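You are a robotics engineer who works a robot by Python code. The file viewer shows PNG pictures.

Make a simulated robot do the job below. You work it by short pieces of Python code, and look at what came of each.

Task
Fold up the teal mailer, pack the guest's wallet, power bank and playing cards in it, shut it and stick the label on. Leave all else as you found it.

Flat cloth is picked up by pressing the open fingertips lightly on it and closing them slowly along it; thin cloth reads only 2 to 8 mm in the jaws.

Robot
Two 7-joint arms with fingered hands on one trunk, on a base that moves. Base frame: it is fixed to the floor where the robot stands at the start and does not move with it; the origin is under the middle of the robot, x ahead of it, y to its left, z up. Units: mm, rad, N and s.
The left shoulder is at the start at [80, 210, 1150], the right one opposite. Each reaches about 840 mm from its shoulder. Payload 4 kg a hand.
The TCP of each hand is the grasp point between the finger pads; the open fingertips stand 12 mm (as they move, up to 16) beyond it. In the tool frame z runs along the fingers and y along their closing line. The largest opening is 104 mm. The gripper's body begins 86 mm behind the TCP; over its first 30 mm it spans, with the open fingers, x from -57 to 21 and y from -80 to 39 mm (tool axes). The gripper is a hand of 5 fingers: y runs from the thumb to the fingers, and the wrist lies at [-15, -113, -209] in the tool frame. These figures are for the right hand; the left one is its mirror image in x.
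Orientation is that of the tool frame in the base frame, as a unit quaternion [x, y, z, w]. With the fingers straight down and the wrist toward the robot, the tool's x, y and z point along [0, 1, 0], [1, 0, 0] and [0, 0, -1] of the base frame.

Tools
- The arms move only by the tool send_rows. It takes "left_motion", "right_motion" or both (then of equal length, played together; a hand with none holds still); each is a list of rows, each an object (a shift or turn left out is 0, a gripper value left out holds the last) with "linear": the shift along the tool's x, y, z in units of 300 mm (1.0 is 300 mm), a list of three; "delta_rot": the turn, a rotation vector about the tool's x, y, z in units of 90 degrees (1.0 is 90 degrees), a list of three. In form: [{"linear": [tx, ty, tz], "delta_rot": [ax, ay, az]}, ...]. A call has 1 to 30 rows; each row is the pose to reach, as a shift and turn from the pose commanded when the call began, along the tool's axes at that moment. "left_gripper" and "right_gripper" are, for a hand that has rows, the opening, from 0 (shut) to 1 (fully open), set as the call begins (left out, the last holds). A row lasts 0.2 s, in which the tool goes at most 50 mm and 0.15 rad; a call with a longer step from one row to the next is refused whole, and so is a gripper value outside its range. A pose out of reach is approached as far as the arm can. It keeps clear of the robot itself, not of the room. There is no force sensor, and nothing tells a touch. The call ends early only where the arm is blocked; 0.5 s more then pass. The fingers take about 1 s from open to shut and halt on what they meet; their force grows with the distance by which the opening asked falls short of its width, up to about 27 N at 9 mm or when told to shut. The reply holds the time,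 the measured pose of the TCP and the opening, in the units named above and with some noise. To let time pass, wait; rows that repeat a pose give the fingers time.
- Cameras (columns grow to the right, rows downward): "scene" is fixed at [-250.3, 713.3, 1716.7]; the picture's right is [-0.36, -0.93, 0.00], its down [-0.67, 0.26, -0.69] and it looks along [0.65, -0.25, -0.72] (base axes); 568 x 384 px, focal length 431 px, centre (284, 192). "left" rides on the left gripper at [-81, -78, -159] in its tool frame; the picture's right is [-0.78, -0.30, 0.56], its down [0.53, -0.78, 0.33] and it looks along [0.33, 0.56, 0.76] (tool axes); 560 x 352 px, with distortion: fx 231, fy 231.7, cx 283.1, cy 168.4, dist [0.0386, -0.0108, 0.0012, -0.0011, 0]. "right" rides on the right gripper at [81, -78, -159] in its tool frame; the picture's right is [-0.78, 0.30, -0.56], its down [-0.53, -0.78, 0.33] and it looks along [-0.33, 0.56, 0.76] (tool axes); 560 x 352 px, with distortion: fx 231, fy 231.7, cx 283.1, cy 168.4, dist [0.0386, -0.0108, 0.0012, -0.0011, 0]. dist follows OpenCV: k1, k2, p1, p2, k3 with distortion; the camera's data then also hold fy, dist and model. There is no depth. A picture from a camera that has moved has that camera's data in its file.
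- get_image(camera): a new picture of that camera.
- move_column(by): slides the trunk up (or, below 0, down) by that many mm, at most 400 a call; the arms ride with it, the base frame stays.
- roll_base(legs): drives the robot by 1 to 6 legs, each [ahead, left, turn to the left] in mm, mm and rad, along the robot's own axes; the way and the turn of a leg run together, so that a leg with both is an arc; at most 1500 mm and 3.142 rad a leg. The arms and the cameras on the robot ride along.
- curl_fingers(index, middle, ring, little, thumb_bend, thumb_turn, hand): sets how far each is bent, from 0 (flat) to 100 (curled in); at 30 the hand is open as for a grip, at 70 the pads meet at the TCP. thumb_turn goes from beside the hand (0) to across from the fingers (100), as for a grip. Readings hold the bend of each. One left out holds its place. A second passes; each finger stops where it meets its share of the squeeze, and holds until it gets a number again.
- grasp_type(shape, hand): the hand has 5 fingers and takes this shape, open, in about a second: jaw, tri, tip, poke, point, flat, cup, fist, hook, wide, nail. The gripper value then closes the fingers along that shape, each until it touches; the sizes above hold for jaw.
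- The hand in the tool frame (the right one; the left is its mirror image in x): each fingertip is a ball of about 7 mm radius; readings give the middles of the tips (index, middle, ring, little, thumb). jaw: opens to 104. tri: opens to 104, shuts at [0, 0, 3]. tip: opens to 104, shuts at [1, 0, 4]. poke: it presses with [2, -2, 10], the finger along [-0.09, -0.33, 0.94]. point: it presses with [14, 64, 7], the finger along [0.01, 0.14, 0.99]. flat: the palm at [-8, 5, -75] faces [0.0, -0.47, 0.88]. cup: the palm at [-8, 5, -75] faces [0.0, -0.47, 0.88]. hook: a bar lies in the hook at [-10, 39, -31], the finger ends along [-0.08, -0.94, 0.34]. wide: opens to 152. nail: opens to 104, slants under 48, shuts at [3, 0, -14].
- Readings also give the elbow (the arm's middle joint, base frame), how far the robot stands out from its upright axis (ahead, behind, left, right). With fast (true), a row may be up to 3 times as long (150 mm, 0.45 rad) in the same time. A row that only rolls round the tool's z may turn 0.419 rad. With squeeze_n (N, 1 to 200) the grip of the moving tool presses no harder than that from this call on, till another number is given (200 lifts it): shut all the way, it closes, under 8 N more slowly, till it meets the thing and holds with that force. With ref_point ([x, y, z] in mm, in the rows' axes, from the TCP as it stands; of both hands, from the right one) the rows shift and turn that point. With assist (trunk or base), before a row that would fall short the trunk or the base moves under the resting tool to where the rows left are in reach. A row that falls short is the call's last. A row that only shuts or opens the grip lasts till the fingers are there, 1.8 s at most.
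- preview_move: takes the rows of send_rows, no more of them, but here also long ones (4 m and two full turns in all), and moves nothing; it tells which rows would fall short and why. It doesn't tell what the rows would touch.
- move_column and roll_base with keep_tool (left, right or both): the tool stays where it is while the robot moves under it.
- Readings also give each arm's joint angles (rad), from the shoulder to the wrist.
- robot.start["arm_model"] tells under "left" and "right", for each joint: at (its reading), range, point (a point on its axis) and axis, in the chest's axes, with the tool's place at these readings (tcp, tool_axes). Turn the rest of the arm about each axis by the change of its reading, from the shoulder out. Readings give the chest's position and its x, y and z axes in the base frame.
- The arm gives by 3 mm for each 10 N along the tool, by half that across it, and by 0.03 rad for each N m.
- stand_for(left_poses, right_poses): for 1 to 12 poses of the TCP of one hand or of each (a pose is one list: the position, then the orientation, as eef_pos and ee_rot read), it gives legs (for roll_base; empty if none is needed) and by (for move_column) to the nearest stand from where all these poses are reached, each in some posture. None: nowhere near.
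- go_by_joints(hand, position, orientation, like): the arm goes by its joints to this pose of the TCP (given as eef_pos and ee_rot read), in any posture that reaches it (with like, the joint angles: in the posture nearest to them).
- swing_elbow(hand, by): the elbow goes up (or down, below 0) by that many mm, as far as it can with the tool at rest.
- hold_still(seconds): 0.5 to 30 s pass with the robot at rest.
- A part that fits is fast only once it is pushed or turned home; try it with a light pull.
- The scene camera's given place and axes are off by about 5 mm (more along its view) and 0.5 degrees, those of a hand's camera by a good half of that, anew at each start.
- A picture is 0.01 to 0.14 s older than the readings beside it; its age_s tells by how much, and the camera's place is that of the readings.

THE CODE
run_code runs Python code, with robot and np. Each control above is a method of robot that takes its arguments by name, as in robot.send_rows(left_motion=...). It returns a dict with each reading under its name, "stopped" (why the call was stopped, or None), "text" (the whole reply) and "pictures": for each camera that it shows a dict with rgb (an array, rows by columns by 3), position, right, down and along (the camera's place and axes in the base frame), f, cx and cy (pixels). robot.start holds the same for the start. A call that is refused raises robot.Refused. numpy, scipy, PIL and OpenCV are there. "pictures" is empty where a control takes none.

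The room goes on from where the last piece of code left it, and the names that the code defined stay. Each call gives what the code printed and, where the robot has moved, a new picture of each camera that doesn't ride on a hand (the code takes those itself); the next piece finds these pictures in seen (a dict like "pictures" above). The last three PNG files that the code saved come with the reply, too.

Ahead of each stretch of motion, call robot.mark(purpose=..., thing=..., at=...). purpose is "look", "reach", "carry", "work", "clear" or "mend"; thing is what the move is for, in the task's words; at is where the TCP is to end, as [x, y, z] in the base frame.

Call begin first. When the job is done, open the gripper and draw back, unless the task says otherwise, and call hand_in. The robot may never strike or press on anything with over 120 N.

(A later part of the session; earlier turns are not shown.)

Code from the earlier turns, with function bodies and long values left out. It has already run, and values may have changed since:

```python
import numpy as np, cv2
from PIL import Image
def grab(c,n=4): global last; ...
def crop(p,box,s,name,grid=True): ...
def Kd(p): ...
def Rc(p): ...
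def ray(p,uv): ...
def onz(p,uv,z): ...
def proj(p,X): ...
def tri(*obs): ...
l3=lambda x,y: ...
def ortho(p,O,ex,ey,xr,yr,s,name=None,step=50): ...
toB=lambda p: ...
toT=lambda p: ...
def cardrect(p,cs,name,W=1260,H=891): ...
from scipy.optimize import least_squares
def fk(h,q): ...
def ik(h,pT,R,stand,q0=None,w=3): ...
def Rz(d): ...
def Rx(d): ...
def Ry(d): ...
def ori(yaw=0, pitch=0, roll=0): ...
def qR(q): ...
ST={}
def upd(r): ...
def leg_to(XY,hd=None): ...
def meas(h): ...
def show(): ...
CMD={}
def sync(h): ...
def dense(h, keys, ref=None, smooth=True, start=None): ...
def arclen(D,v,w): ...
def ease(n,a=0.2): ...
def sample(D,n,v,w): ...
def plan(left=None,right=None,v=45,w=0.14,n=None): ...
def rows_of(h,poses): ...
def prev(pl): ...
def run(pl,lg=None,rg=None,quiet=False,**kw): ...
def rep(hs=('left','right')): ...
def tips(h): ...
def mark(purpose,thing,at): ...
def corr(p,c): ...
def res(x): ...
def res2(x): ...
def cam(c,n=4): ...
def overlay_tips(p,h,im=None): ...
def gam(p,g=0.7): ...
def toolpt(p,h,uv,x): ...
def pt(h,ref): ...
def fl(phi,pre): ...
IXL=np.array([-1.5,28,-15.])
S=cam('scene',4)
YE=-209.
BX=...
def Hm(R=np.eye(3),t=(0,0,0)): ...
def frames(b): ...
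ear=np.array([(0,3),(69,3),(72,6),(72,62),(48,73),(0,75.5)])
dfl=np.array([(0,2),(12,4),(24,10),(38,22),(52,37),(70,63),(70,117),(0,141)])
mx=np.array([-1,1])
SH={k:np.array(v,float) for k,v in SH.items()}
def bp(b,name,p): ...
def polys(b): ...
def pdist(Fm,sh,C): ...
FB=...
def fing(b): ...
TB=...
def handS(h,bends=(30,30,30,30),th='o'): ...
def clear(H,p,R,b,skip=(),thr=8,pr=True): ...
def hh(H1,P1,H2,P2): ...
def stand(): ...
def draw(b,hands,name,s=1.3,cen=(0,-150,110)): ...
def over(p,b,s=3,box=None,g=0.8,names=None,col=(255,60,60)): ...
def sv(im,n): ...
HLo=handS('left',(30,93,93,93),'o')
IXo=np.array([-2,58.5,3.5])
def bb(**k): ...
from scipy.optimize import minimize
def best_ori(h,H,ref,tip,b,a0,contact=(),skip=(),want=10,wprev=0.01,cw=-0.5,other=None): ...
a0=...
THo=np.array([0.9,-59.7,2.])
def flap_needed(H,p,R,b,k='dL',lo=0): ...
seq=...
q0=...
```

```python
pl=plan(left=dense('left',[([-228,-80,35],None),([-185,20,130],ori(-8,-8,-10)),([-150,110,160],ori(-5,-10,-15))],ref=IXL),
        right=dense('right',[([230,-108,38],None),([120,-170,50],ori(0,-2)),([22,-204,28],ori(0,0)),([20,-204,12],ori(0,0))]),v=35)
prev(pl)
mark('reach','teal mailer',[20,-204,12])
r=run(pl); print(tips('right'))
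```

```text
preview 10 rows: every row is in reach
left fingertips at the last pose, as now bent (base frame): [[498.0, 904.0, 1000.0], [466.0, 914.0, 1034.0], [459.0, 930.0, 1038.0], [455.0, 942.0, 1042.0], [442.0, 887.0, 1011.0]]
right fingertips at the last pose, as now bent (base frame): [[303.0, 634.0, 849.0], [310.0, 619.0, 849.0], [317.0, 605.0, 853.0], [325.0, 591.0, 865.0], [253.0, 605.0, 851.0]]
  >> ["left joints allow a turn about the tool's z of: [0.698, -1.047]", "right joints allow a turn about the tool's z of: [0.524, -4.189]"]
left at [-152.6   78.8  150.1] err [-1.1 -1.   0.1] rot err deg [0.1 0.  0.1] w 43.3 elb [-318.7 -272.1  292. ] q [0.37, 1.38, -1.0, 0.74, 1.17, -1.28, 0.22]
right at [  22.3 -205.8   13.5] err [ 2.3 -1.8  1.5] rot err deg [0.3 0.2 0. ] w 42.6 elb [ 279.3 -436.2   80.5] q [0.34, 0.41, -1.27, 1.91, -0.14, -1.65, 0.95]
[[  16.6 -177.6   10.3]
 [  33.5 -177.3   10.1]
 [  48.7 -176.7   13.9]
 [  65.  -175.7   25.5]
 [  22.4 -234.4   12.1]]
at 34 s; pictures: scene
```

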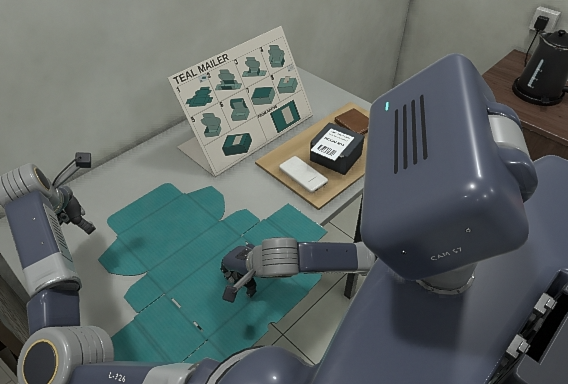

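```python
HOLD=CMD['right']
def about(pose,c,Rr): c=np.array(c,float); return (c+Rr@(pose[0]-c),Rr@pose[1])
ks=[about(HOLD,[0,YE,0.5],Rx(a)) for a in(4,8,12,16)]
mark('work','teal mailer',ks[-1][0])
r=run(plan(right=dense('right',ks),v=10,w=0.06)); print(tips('right'))
L=cam('left',4); R=cam('right',4); S=cam('scene',4)
b=bb(tilt=12)
sv(over(S,b,4,(60,130,360,384)),'a.png'); sv(over(L,b),'b.png'); sv(over(R,b),'c.png')
```

```text
>> ["right joints allow a turn about the tool's z of: [0.0, -4.887]"]
right at [  19.5 -209.1   14.5] err [-0.5 -1.7  1.6] rot err deg [-0.2  0.   0.4] w 41.2 elb [ 282.1 -504.9   65.9] q [0.77, 0.21, -1.78, 1.96, -0.58, -1.41, 1.0]
[[  13.6 -181.1   18.9]
 [  30.5 -180.7   18.9]
 [  45.7 -181.    22.7]
 [  62.  -183.1   34.2]
 [  21.  -236.1    3.8]]
at 36 s; pictures: scene, a.png, b.png, c.png
```

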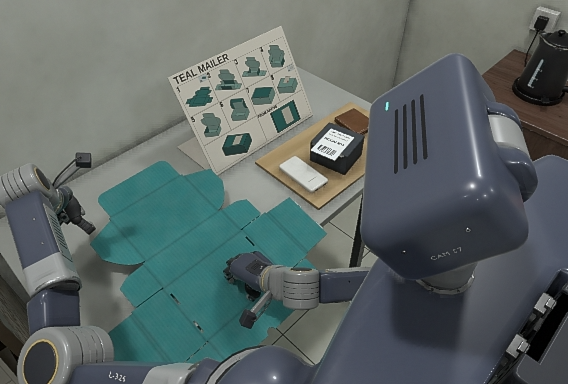

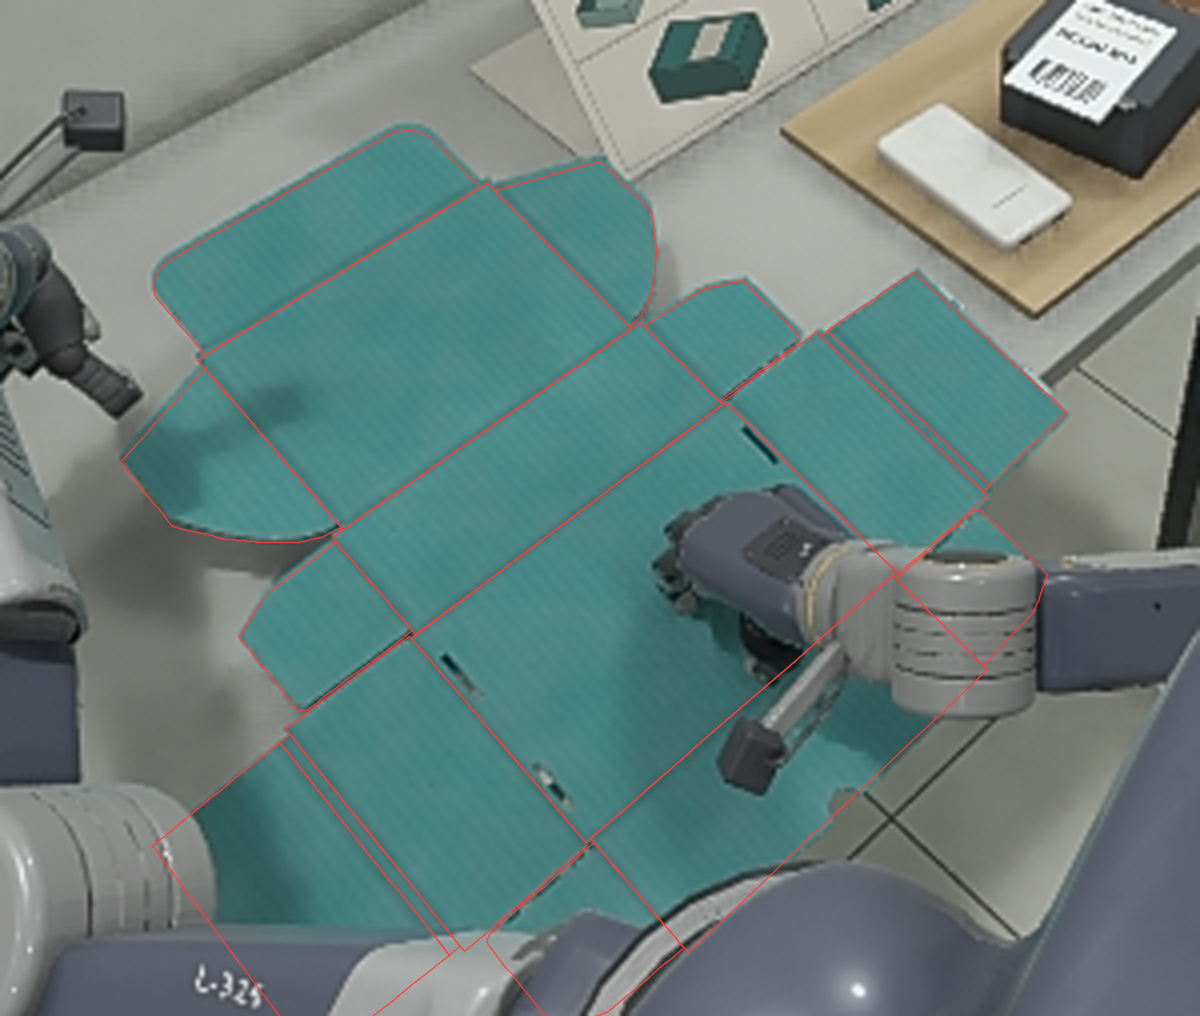

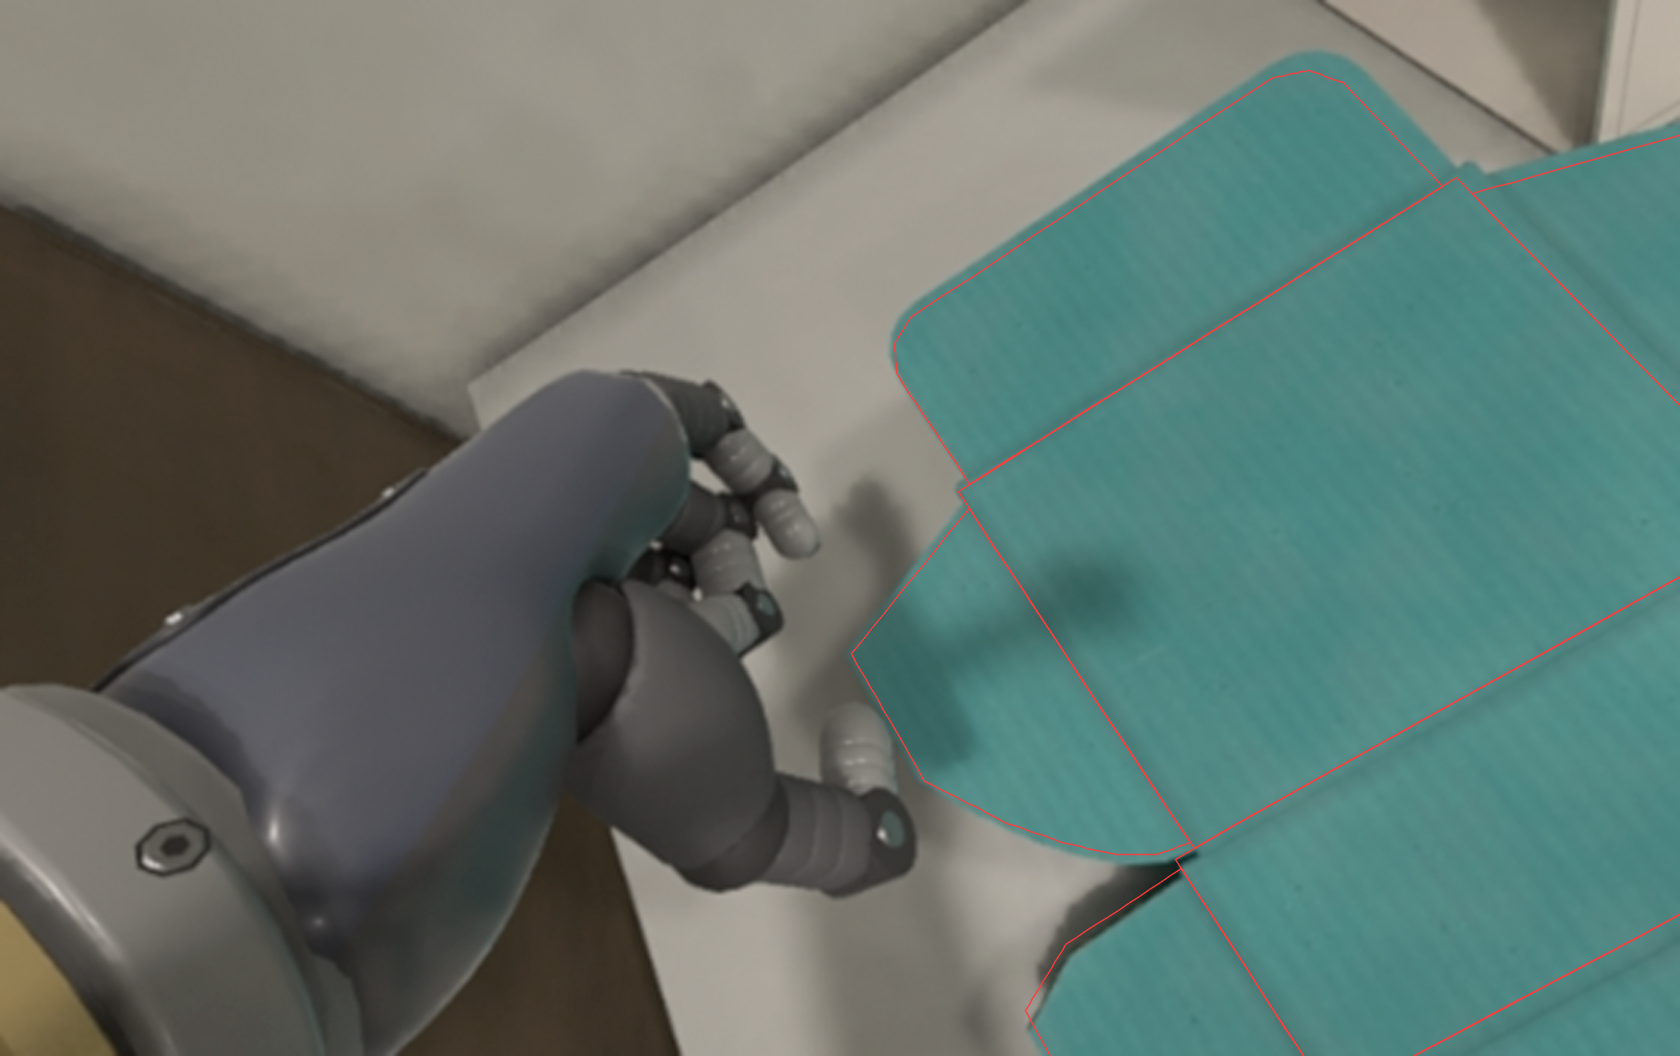

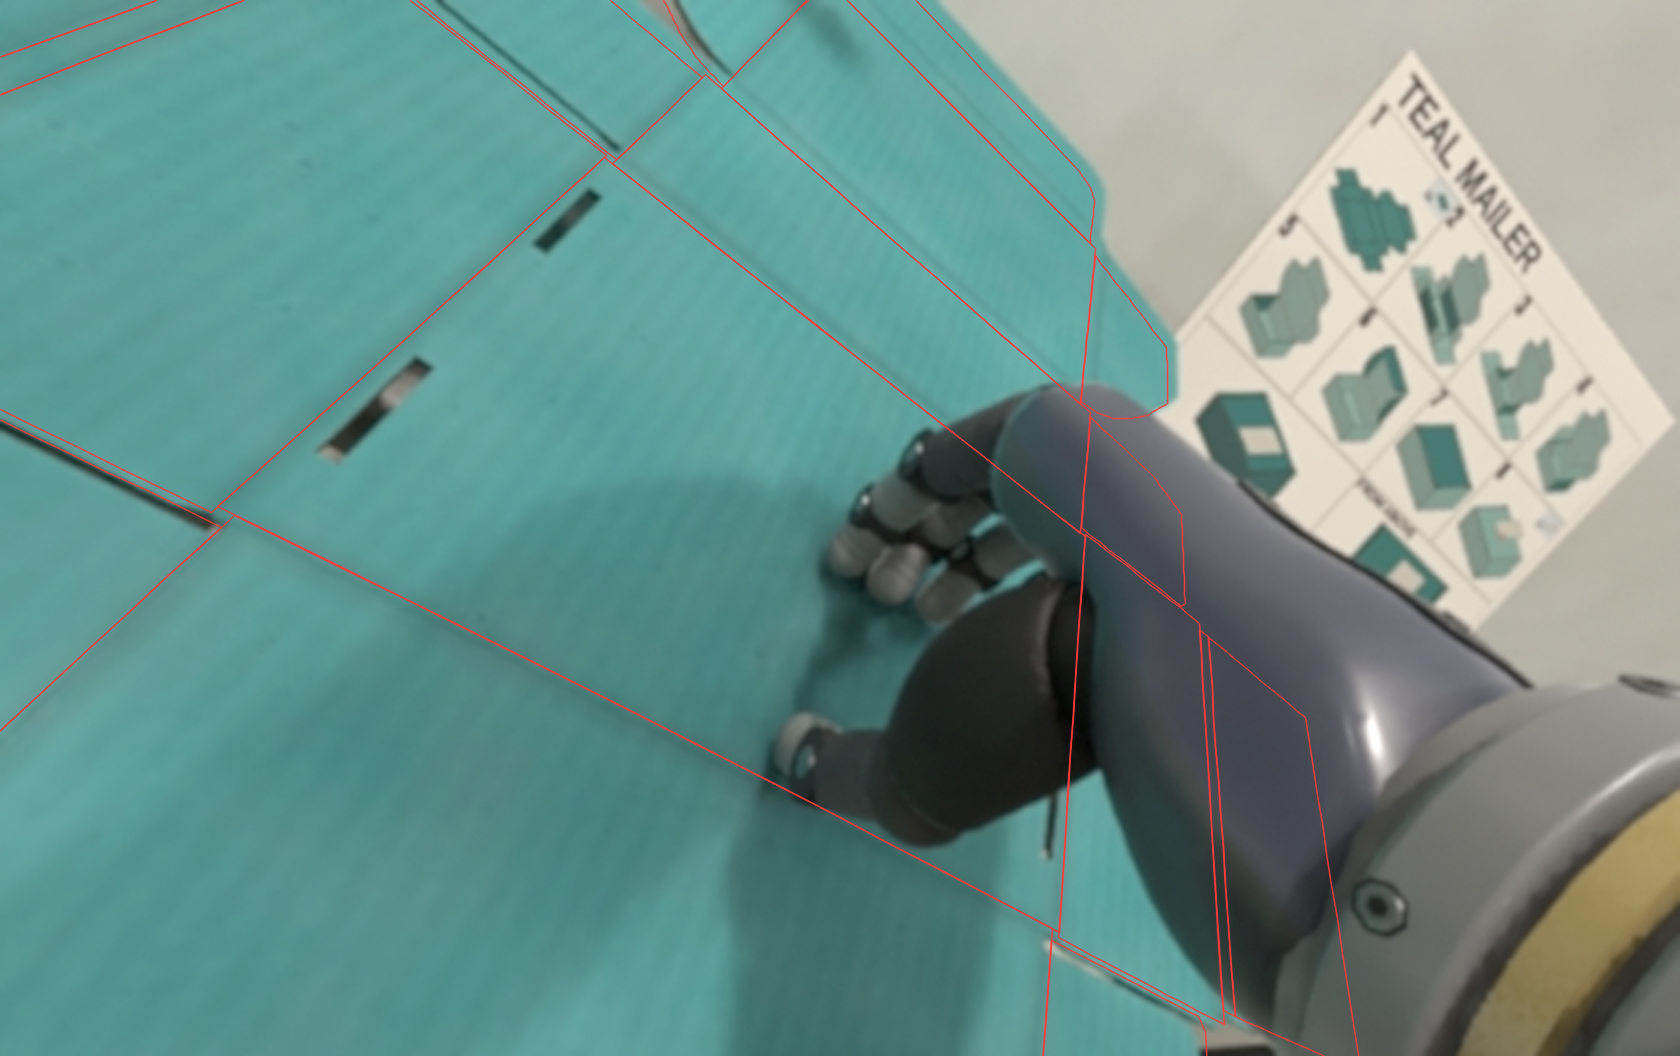

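```python
def fit(b,free,obs,prior=None):
    def f(x):
        d=dict(b); d.update(zip(free,x)); F=frames(d); r=[]
        for p,k,xy,uv in obs:
            X=(F[k]@np.r_[xy,0,1])[:3]; r+=list(proj(p,toB(X))[0]-uv)
        r+=[(xi-b[k])/(prior or {}).get(k,50) for xi,k in zip(x,free)]
        return np.array(r)
    s=least_squares(f,[float(b[k]) for k in free],loss='soft_l1'); d=dict(b); d.update(zip(free,map(float,s.x)))
    print({k:round(d[k],1) for k in free},'rms',np.sqrt(np.mean(s.fun**2)).round(2)); return d
s4=lambda x,y:((x+.5)/4-.5+60,(y+.5)/4-.5+130)
b1=fit(bb(tilt=12),['x','y','yaw','tilt','K','lid'],[(L,'dL',(-70,117),l3(850,655)),(L,'dL',(-70,63),l3(922,782)),(L,'lid',(107.5,151),l3(1468,162)),(L,'lid',(-107.5,151),l3(958,485)),(L,'eKL',(-72,62),l3(1027,1027)),
 (R,'floor',(-112,41),l3(567,221)),(R,'floor',(-112,-41),l3(375,410)),(S,'floor',(112,41),s4(760,444)),(S,'floor',(-112,41),s4(461,676)),(S,'floor',(-112,-41),s4(553,783)),(S,'iR',(-70.5,77),s4(918,269)),(S,'dL',(-70,117),s4(120,461)),(S,'dR',(70,117),s4(603,156))])
mark('reach','teal mailer',meas('left')[0])
r=upd(robot.grasp_type(shape='hook',hand='left')); print(ST['left_fingertips'],ST['left_bend']); rep()
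L=cam('left',4); sv(over(overlay_tips(L,'left'),b1),'b.png')
```

```text
{'x': 6.8, 'y': -170.0, 'yaw': -0.1, 'tilt': 13.9, 'K': 1.6, 'lid': -4.2} rms 0.56
[[-8.2, 33.2, -16.6], [9.9, 38.2, -10.8], [28.5, 34.0, -14.7], [46.6, 24.3, -28.0], [-49.2, 49.5, -41.4]] [59.0, 52.0, 54.0, 63.0, 75.0, 17.0]
left at [-152.8   78.7  149.9] err [-1.3 -1.1 -0.1] rot err deg [0.2 0.1 0.1] w 39.9 elb [-318.7 -272.1  292. ] q [0.37, 1.38, -1.0, 0.74, 1.17, -1.28, 0.22]
right at [  19.4 -209.2   14.3] err [-0.6 -1.8  1.4] rot err deg [-0.2  0.   0.4] w 40.0 elb [ 282.1 -504.9   65.9] q [0.77, 0.21, -1.78, 1.96, -0.58, -1.41, 1.0]
at 38 s; pictures: scene, b.png
```

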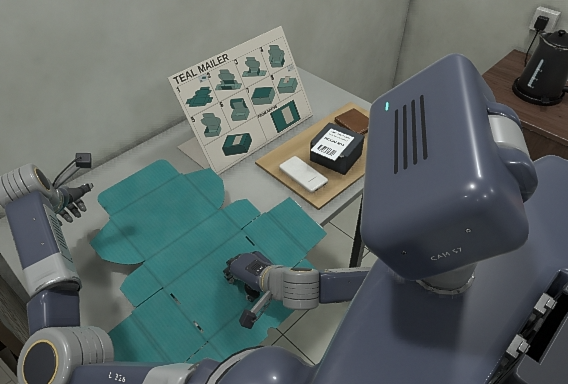

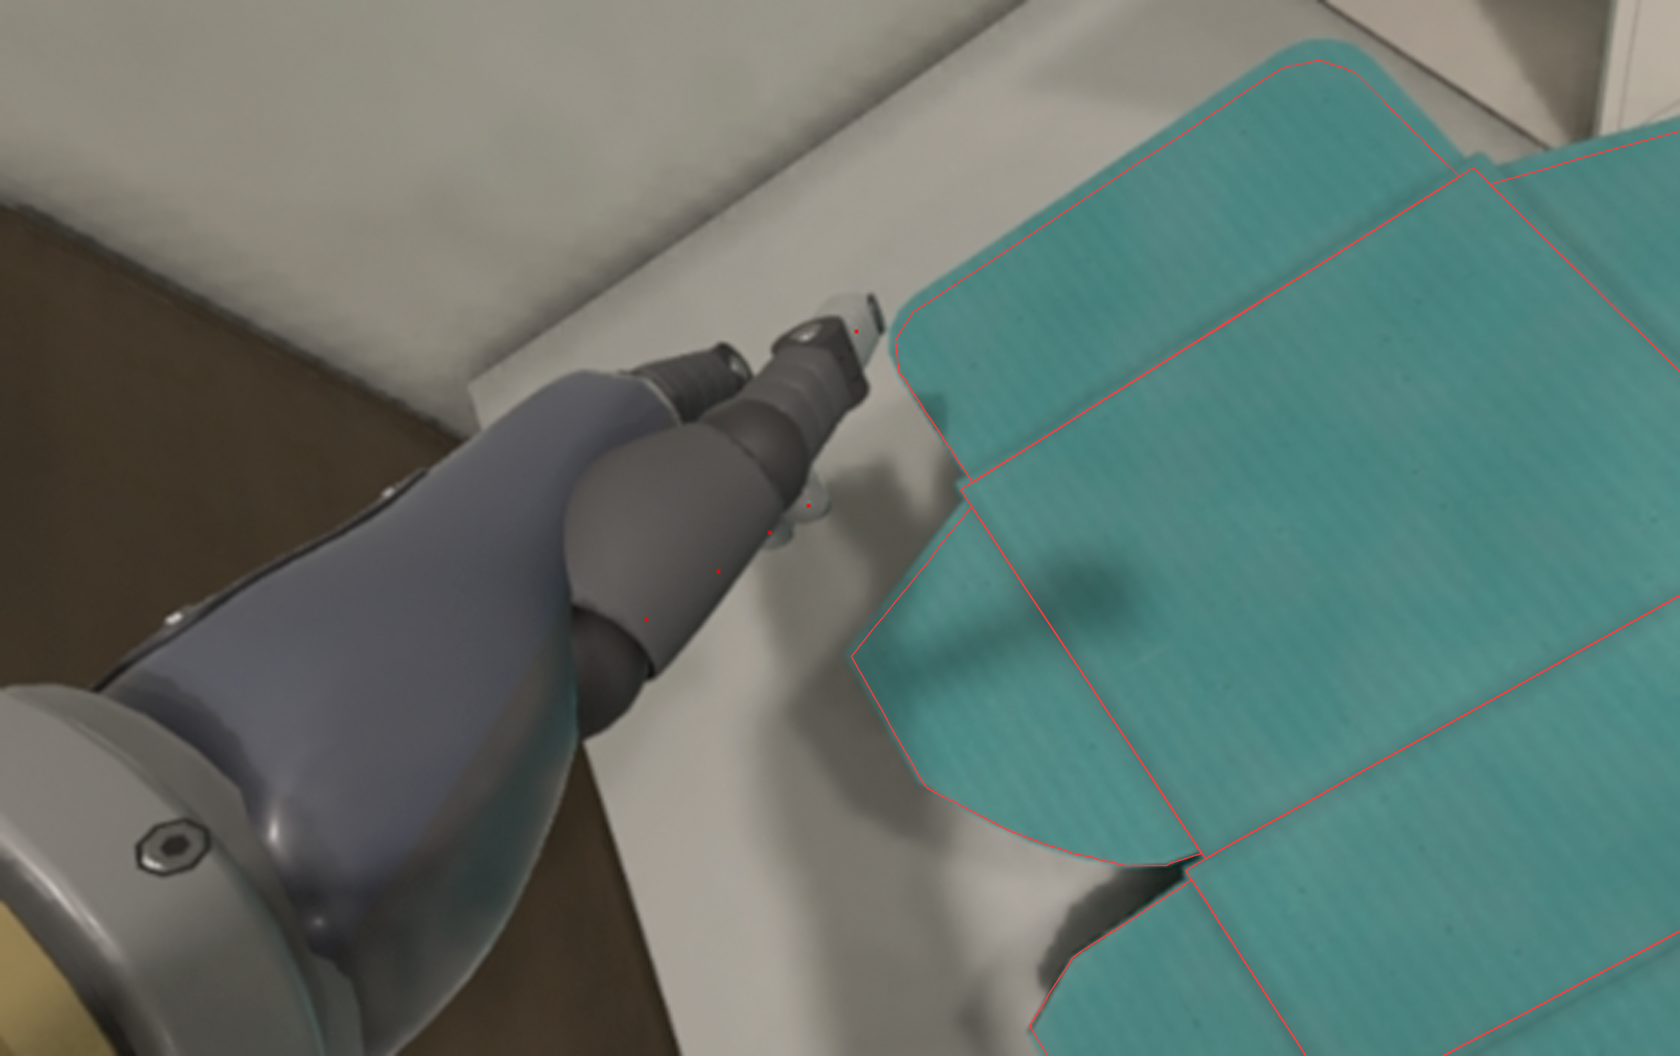

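```python
r=upd(robot.curl_fingers(hand='left',thumb_bend=10,thumb_turn=100)); print(ST['left_fingertips'],ST['left_bend'])
_f=fing
def fing(b):
    if b=='k': return np.array([(61,-48),(48,-26),(35,-14)],float)
    return _f(b)
def handS(h,bends=(30,30,30,30),th='o'):
    S_=[]
    def cap(a,b,ra,rb,nm):
        a=np.array(a,float);b=np.array(b,float); n=max(2,int(np.linalg.norm(a-b)/(0.7*min(ra,rb)))+1)
        for t in np.linspace(0,1,n): S_.append((*(a+(b-a)*t),ra+(rb-ra)*t,nm))
    for nm,xm,xt,dz,b in zip(('index','middle','ring','little'),(-9,9,27,44),(-6,11,27,43),(0,0,-4,-18),bends):
        J=fing(b); m=(xm,24,-73+dz*0.5); f=dz if (isinstance(b,str) or b<80) else dz*0.6
        pts=[m]+[(xm+(xt-xm)*k,j[0],j[1]+f*k) for k,j in zip((.55,.8,1),J)]
        for (a,b_),(ra,rb),sf in zip(zip(pts[:-1],pts[1:]),((13,10),(10,8.5),(8.5,7.5)),('1','2','3')): cap(a,b_,ra,rb,nm+sf)
        cap(m,(xm*.6+5,-45,-125),15,20,'palm')
    T_=[(0,*p) for p in TB[th]]
    cap((0,-25,-88),(0,T_[0][1]*.6,-62),16,20,'thenar'); cap(T_[0],T_[1],12,10,'thumb2'); cap(T_[1],T_[2],10,8,'thumb3')
    cap((15,-60,-140),(15,-95,-185),35,42,'flange'); S_.append((15,-113,-209,60,'wrist'))
    cap((-10,-85,-170),(-80,-85,-170),10,10,'stalk'); S_.append((-87,-87,-172,24,'camera'))
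    A=np.array([s[:4] for s in S_],float)
    if h=='right': A[:,0]*=-1
    return A,np.array([s[4] for s in S_])
HK=handS('left',('k',)*4,'w'); HRh=handS('right',(54,)*4,'h'); KI=np.array([-8,33.5,-16])
L=cam('left',4); sv(over(overlay_tips(L,'left'),b1),'b.png')
HOLD2=about((HOLD[0]+[0,0,-1.5],HOLD[1]),[28,-178,0],Rz(20))
q0=np.array(ST['left_joint angles'])
def hookpose(b,y,dn,prel,yaw=0,a=25):
    Fm=frames(b)['lid']; ang=b['tilt']+b['K']+b['lid']
    return (Fm@[-107.5-a,y,dn,1])[:3], Rx(ang+prel)@ori(yaw,0,0)
for b,y,dn,prel,yaw in [(b1,150,20,-20,0),(b1,150,-16,-20,0),(b1,117,-15,-20,0),(bb(K=30),117,-14,-28,0),(bb(K=60),117,-12,-42,-5),(bb(K=90),117,-10,-54,-10),(bb(K=115),117,-10,-64,-12)]:
    tip,R_=hookpose(b,y,dn,prel,yaw); p=tip-R_@KI
    q0,e,pts=ik('left',p,R_,stand(),q0); print(b['K'],tip,clear(HK,p,R_,b,thr=15),'|',q0.round(2).tolist(),round(e),pts[3],pts[5],hh(HK,(p,R_),HRh,HOLD2),clear(HRh,*HOLD2,b,skip=('floor',),thr=25))
draw(b,[(HK,(p,R_),(200,0,0)),(HRh,HOLD2,(0,0,200))],'c.png',cen=(-20,-250,130))
```

```text
[[-7.5, 33.4, -16.7], [10.7, 37.0, -10.6], [29.8, 31.6, -14.9], [47.1, 21.1, -29.9], [-81.1, -44.0, -25.7]] [60.0, 52.0, 58.0, 68.0, 32.0, 38.0]
1.5868899553140376 [-125.3  122.3   99.1]  | [0.23, 1.31, -1.09, 0.72, 0.84, -1.22, 0.43] 0 [-280.5 -260.5  271.6] [-148.3    6.5  312.4] (220, np.str_('thumb3'), np.str_('palm')) F:12(thumb3) table:-2(index3)
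1.5868899553140376 [-125.3  129.3   63.8] dL:13(thumb3) | [0.17, 1.24, -0.99, 0.63, 0.74, -1.15, 0.38] 0 [-263.7 -263.   251.7] [-148.3   13.5  277.1] (220, np.str_('thumb3'), np.str_('index1')) F:12(thumb3) table:-2(index3)
1.5868899553140376 [-125.4   96.8   58.3] dL:-1(index2) | [0.31, 1.21, -1.17, 0.87, 0.8, -1.19, 0.51] 0 [-300.3 -277.2  245.1] [-148.3  -19.   271.6] (194, np.str_('thumb3'), np.str_('index1')) F:12(thumb3) table:-2(index3)
30 [-126.    84.2   87.4] dL:2(index2) | [0.44, 1.12, -1.19, 1.17, 0.6, -1.16, 0.66] 0 [-329.9 -303.3  221.1] [-148.9  -69.3  275.3] (181, np.str_('camera'), np.str_('palm')) F:6(thumb3) table:-2(index3)
60 [-126.    15.9  165.2] lid:13(index1) dL:5(index2) | [0.7, 0.99, -1.23, 1.72, 0.37, -1.2, 0.71] 0 [-373.1 -360.4  187.8] [-161.6 -181.1  304.4] (131, np.str_('camera'), np.str_('wrist')) F:6(thumb3) table:-2(index3)
90 [-126.   -82.5  197.5] lid:12(index1) dL:4(index3) | [0.22, 0.13, -0.35, 2.17, -0.0, -1.02, -0.06] 0 [-209.9 -519.1   58. ] [-174.1 -309.9  271.1] (38, np.str_('camera'), np.str_('camera')) F:6(thumb3) table:-2(index3)
115 [-126.  -166.3  183.4] lid:13(index1) dL:4(index3) | [-0.15, -0.45, 0.0, 2.3, -0.08, -0.32, -0.09] 0 [-221.6 -684.3   97. ] [-179.  -403.8  197. ] (28, np.str_('camera'), np.str_('camera')) F:6(thumb3) K:23(little1) lid:14(palm) table:-2(index3)
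at 39 s; pictures: scene, b.png, c.png
```

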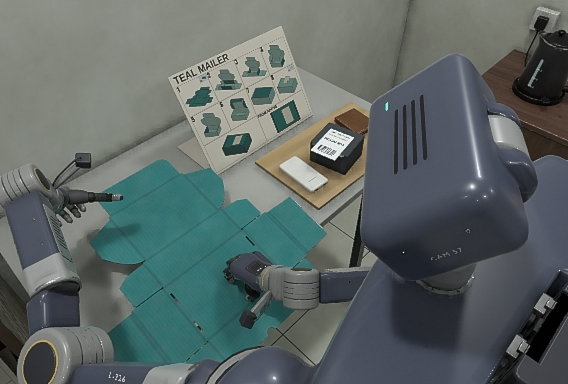

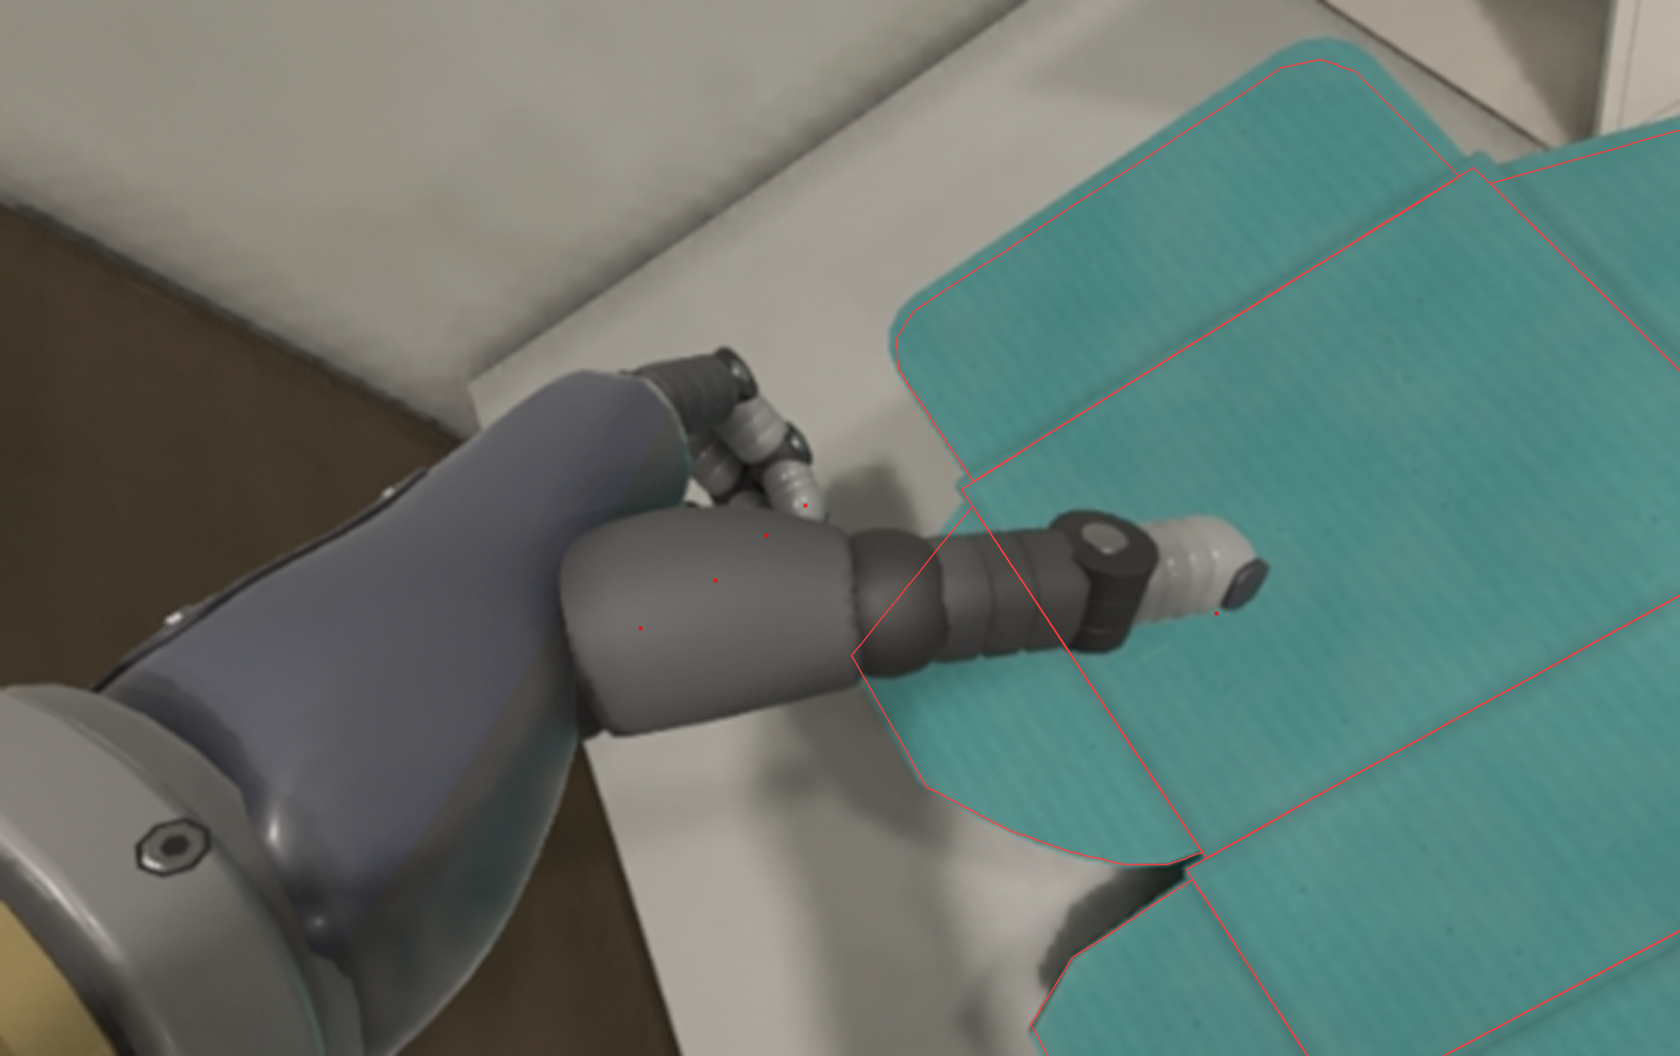

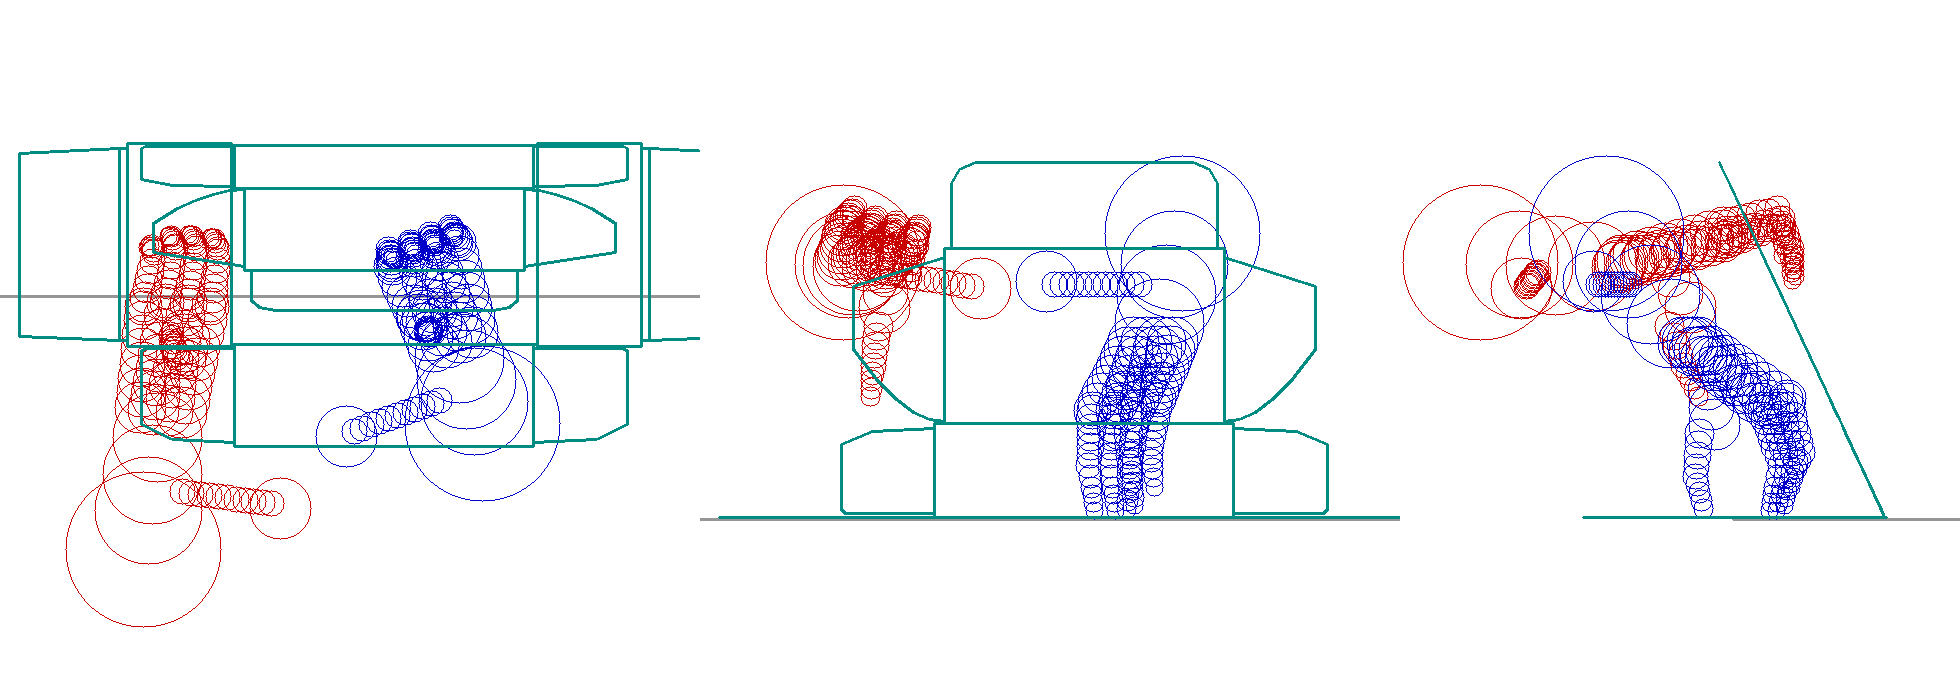

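```python
L=cam('left',4); print(last.keys()); sv(over(L,b1,2),'b.png')
print(robot.preview_move(left_motion=[{'linear':[0,0,0]}])['text'])
```

```text
dict_keys(['stopped', 'text', 'taken', 'pictures'])
every row is in reach
left fingertips at the last pose, as now bent (base frame): [[504.0, 899.0, 1004.0], [502.0, 915.0, 992.0], [490.0, 932.0, 993.0], [476.0, 950.0, 1004.0], [455.0, 814.0, 1045.0]]
at 39 s; pictures: scene, b.png
```

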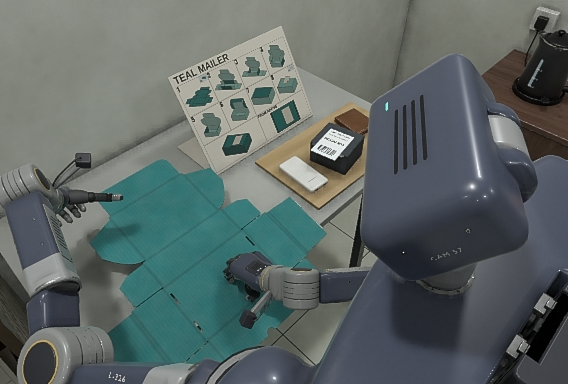

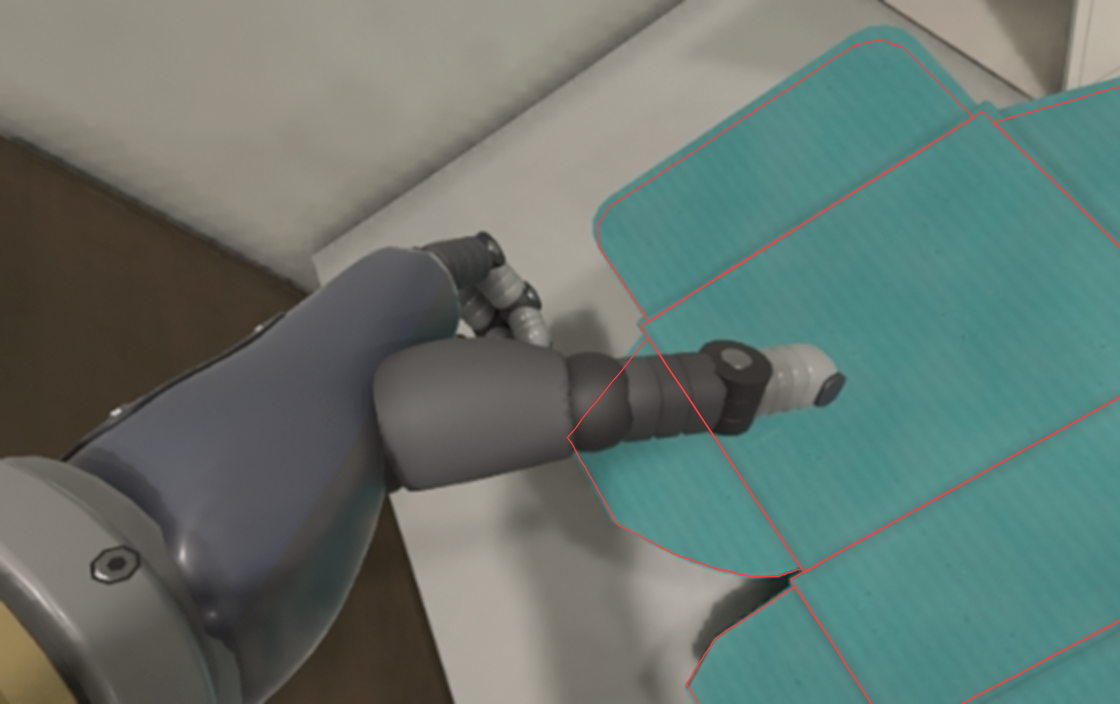

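```python
ks=[hookpose(b1,152,25,-20),hookpose(b1,152,-8,-20),hookpose(b1,142,-18,-20),hookpose(b1,118,-16,-20)]
pl=plan(left=dense('left',ks,ref=KI),v=25); prev(pl)
mark('reach','teal mailer',pl['left'][-1][0])
r=run(pl); print(ST['left_fingertips'],ST['left_bend'])
L=cam('left',4); sv(over(overlay_tips(L,'left'),b1,2),'b.png')
S=cam('scene',4); sv(over(S,b1,5,(0,100,300,330)),'a.png')
```

```text
preview 7 rows: every row is in reach
left fingertips at the last pose, as now bent (base frame): [[496.0, 876.0, 900.0], [491.0, 893.0, 893.0], [479.0, 908.0, 898.0], [465.0, 922.0, 915.0], [458.0, 778.0, 921.0]]
  >> ["left joints allow a turn about the tool's z of: [1.047, -1.047]"]
left at [-135.1   60.9   48.3] err [-1.7 -1.6  1.5] rot err deg [ 0.1 -0.2 -0.2] w 93.6 elb [-308.3 -275.3  257. ] q [0.33, 1.24, -1.25, 0.88, 0.87, -1.16, 0.53]
[[-7.5, 33.4, -16.7], [10.7, 37.0, -10.6], [29.8, 31.6, -14.9], [47.1, 21.1, -29.9], [-1.4, -74.8, -4.6]] [60.0, 52.0, 58.0, 67.0, 8.0, 96.0]
at 41 s; pictures: scene, b.png, a.png
```

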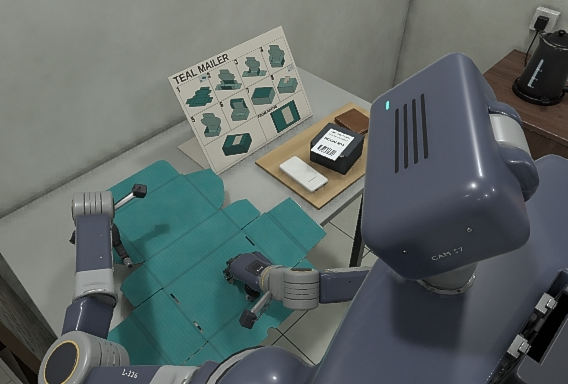

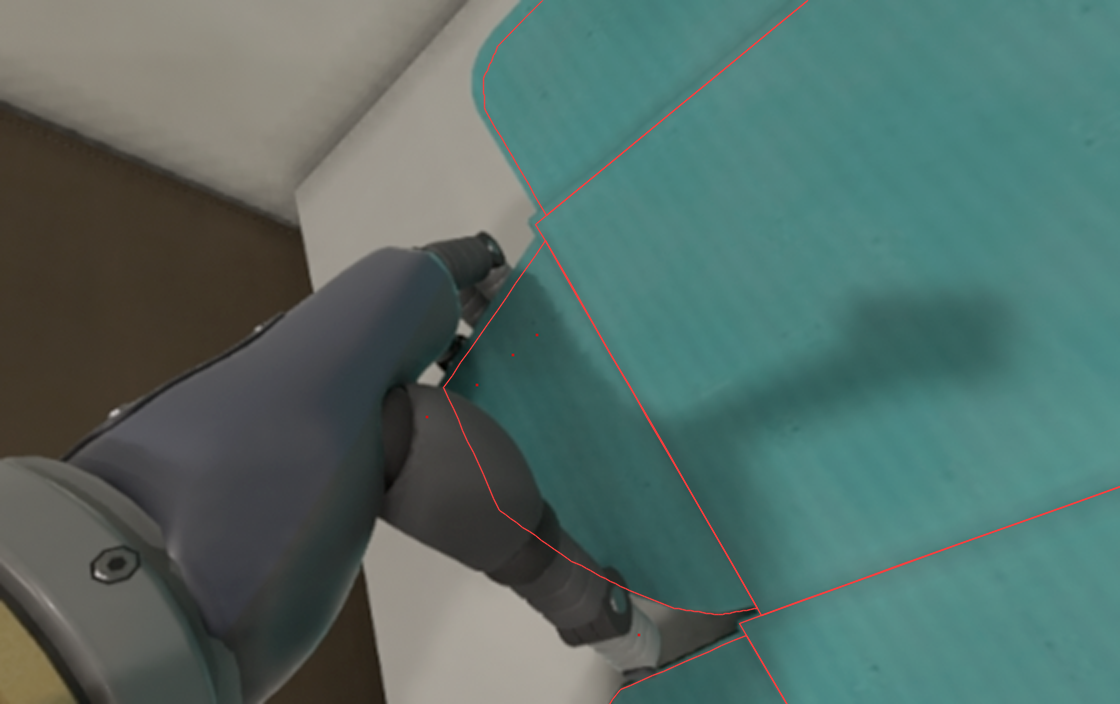

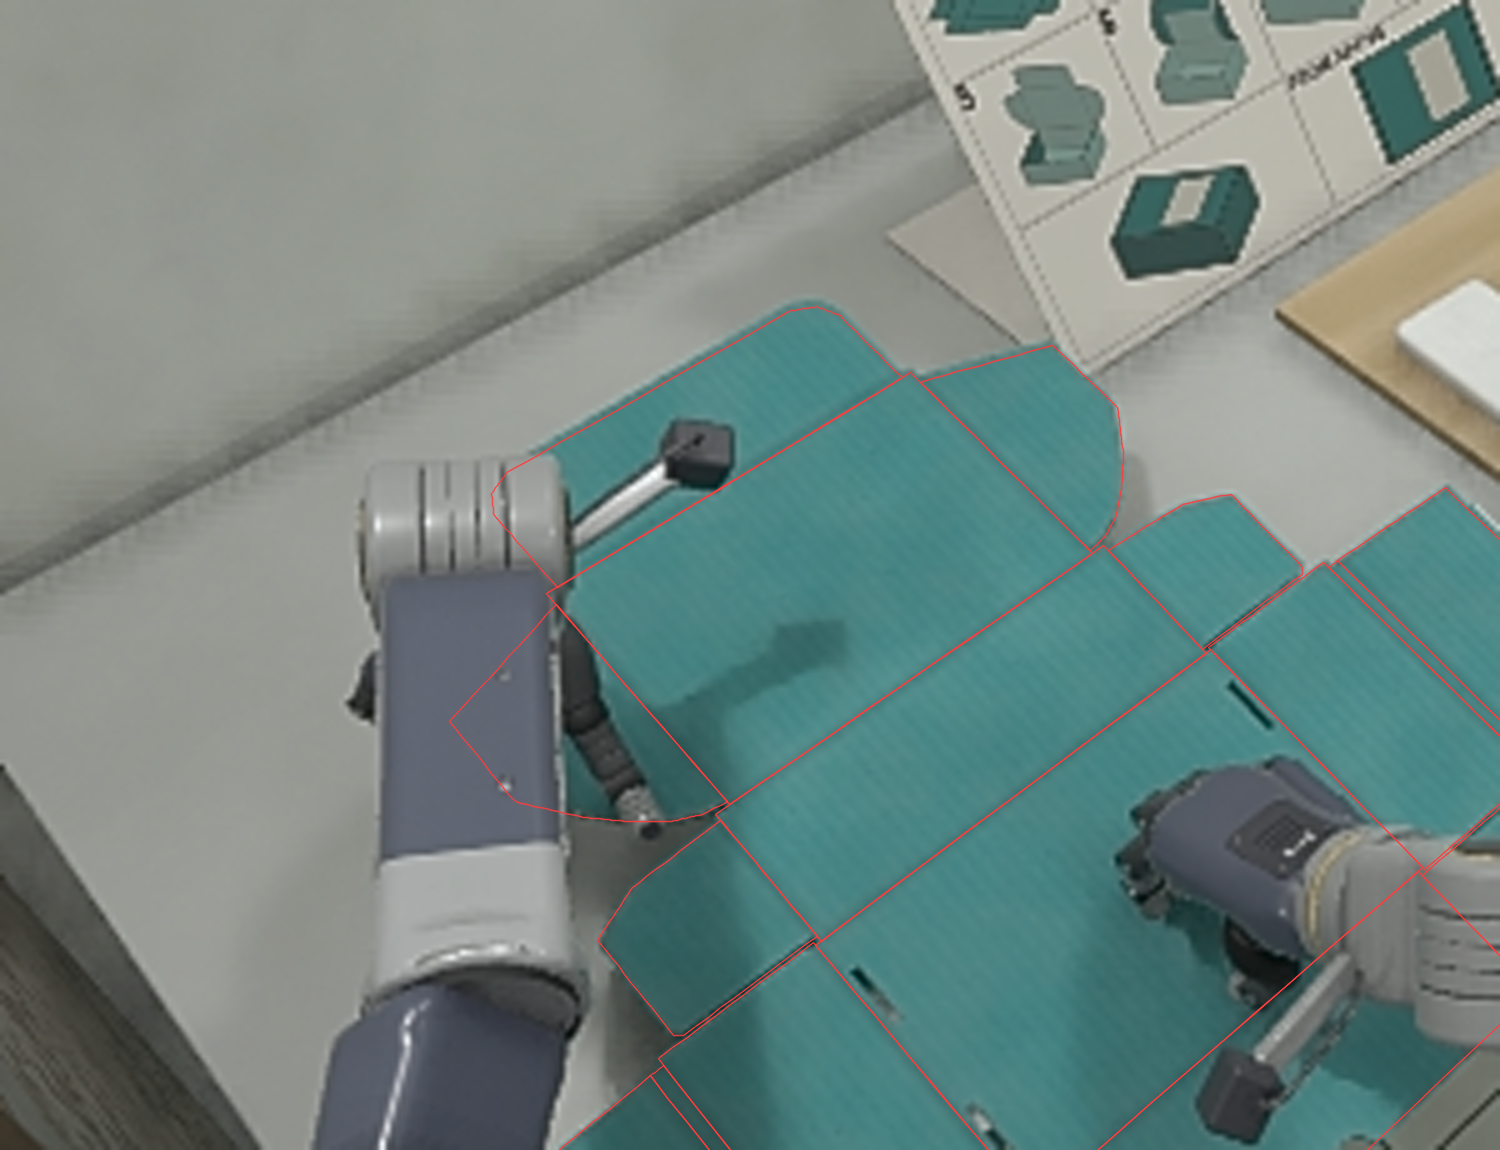

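```python
sync('left'); BX.update(x=6.8,y=-169.8)
HOLD2=about((HOLD[0]+[0,0,-1.5],HOLD[1]),[28,-178,0],Rz(12))
mark('work','teal mailer',hookpose(bb(K=60),118,-11,-42,-5)[0])
pl=plan(left=dense('left',[hookpose(bb(K=32),118,-13,-28)],ref=KI),right=dense('right',[about(HOLD,[0,YE,0.5],Rx(8)),HOLD2]),v=14,w=0.07)
p2=plan(left=dense('left',[hookpose(bb(K=46),118,-12,-35,-2),hookpose(bb(K=60),118,-11,-42,-5)],ref=KI,start=pl['left'][-1]),v=25,w=0.1)
pl={'left':pl['left']+p2['left'],'right':pl['right']+[pl['right'][-1]]*len(p2['left'])}
r=run(pl); print(ST['left_fingertips'],tips('right'))
L=cam('left',4); R=cam('right',4); S=cam('scene',4); b=bb(K=60)
sv(over(S,b,4,(60,100,360,384)),'a.png'); sv(over(L,b,2),'b.png'); sv(over(R,b,2),'c.png')
```

```text
>> ["left joints allow a turn about the tool's z of: [3.316, -1.396]", "right joints allow a turn about the tool's z of: [0.873, -4.014]"]
left at [-137.5   -9.6  138.4] err [-0.9  1.8 -2.9] rot err deg [-0.5 -0.2  0.4] w 95.2 elb [-395.5 -353.4  225.6] q [0.74, 1.13, -1.38, 1.71, 0.44, -1.15, 0.86]
right at [  26.2 -204.1   15.4] err [0.7 1.  4.9] rot err deg [1.1 0.3 0. ] w 40.5 elb [ 279.9 -469.8   71.8] q [0.46, 0.32, -1.25, 1.96, -0.09, -1.51, 0.63]
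[[-8.2, 34.6, -15.8], [10.7, 37.0, -10.6], [29.8, 31.6, -14.9], [47.1, 21.1, -29.9], [-1.4, -74.8, -4.6]] [[  14.8 -177.7   12.6]
 [  31.3 -174.    12.4]
 [  46.  -170.2   16.2]
 [  61.8 -166.    27.9]
 [  32.8 -232.5   12.6]]
at 44 s; pictures: scene, a.png, b.png, c.png
```

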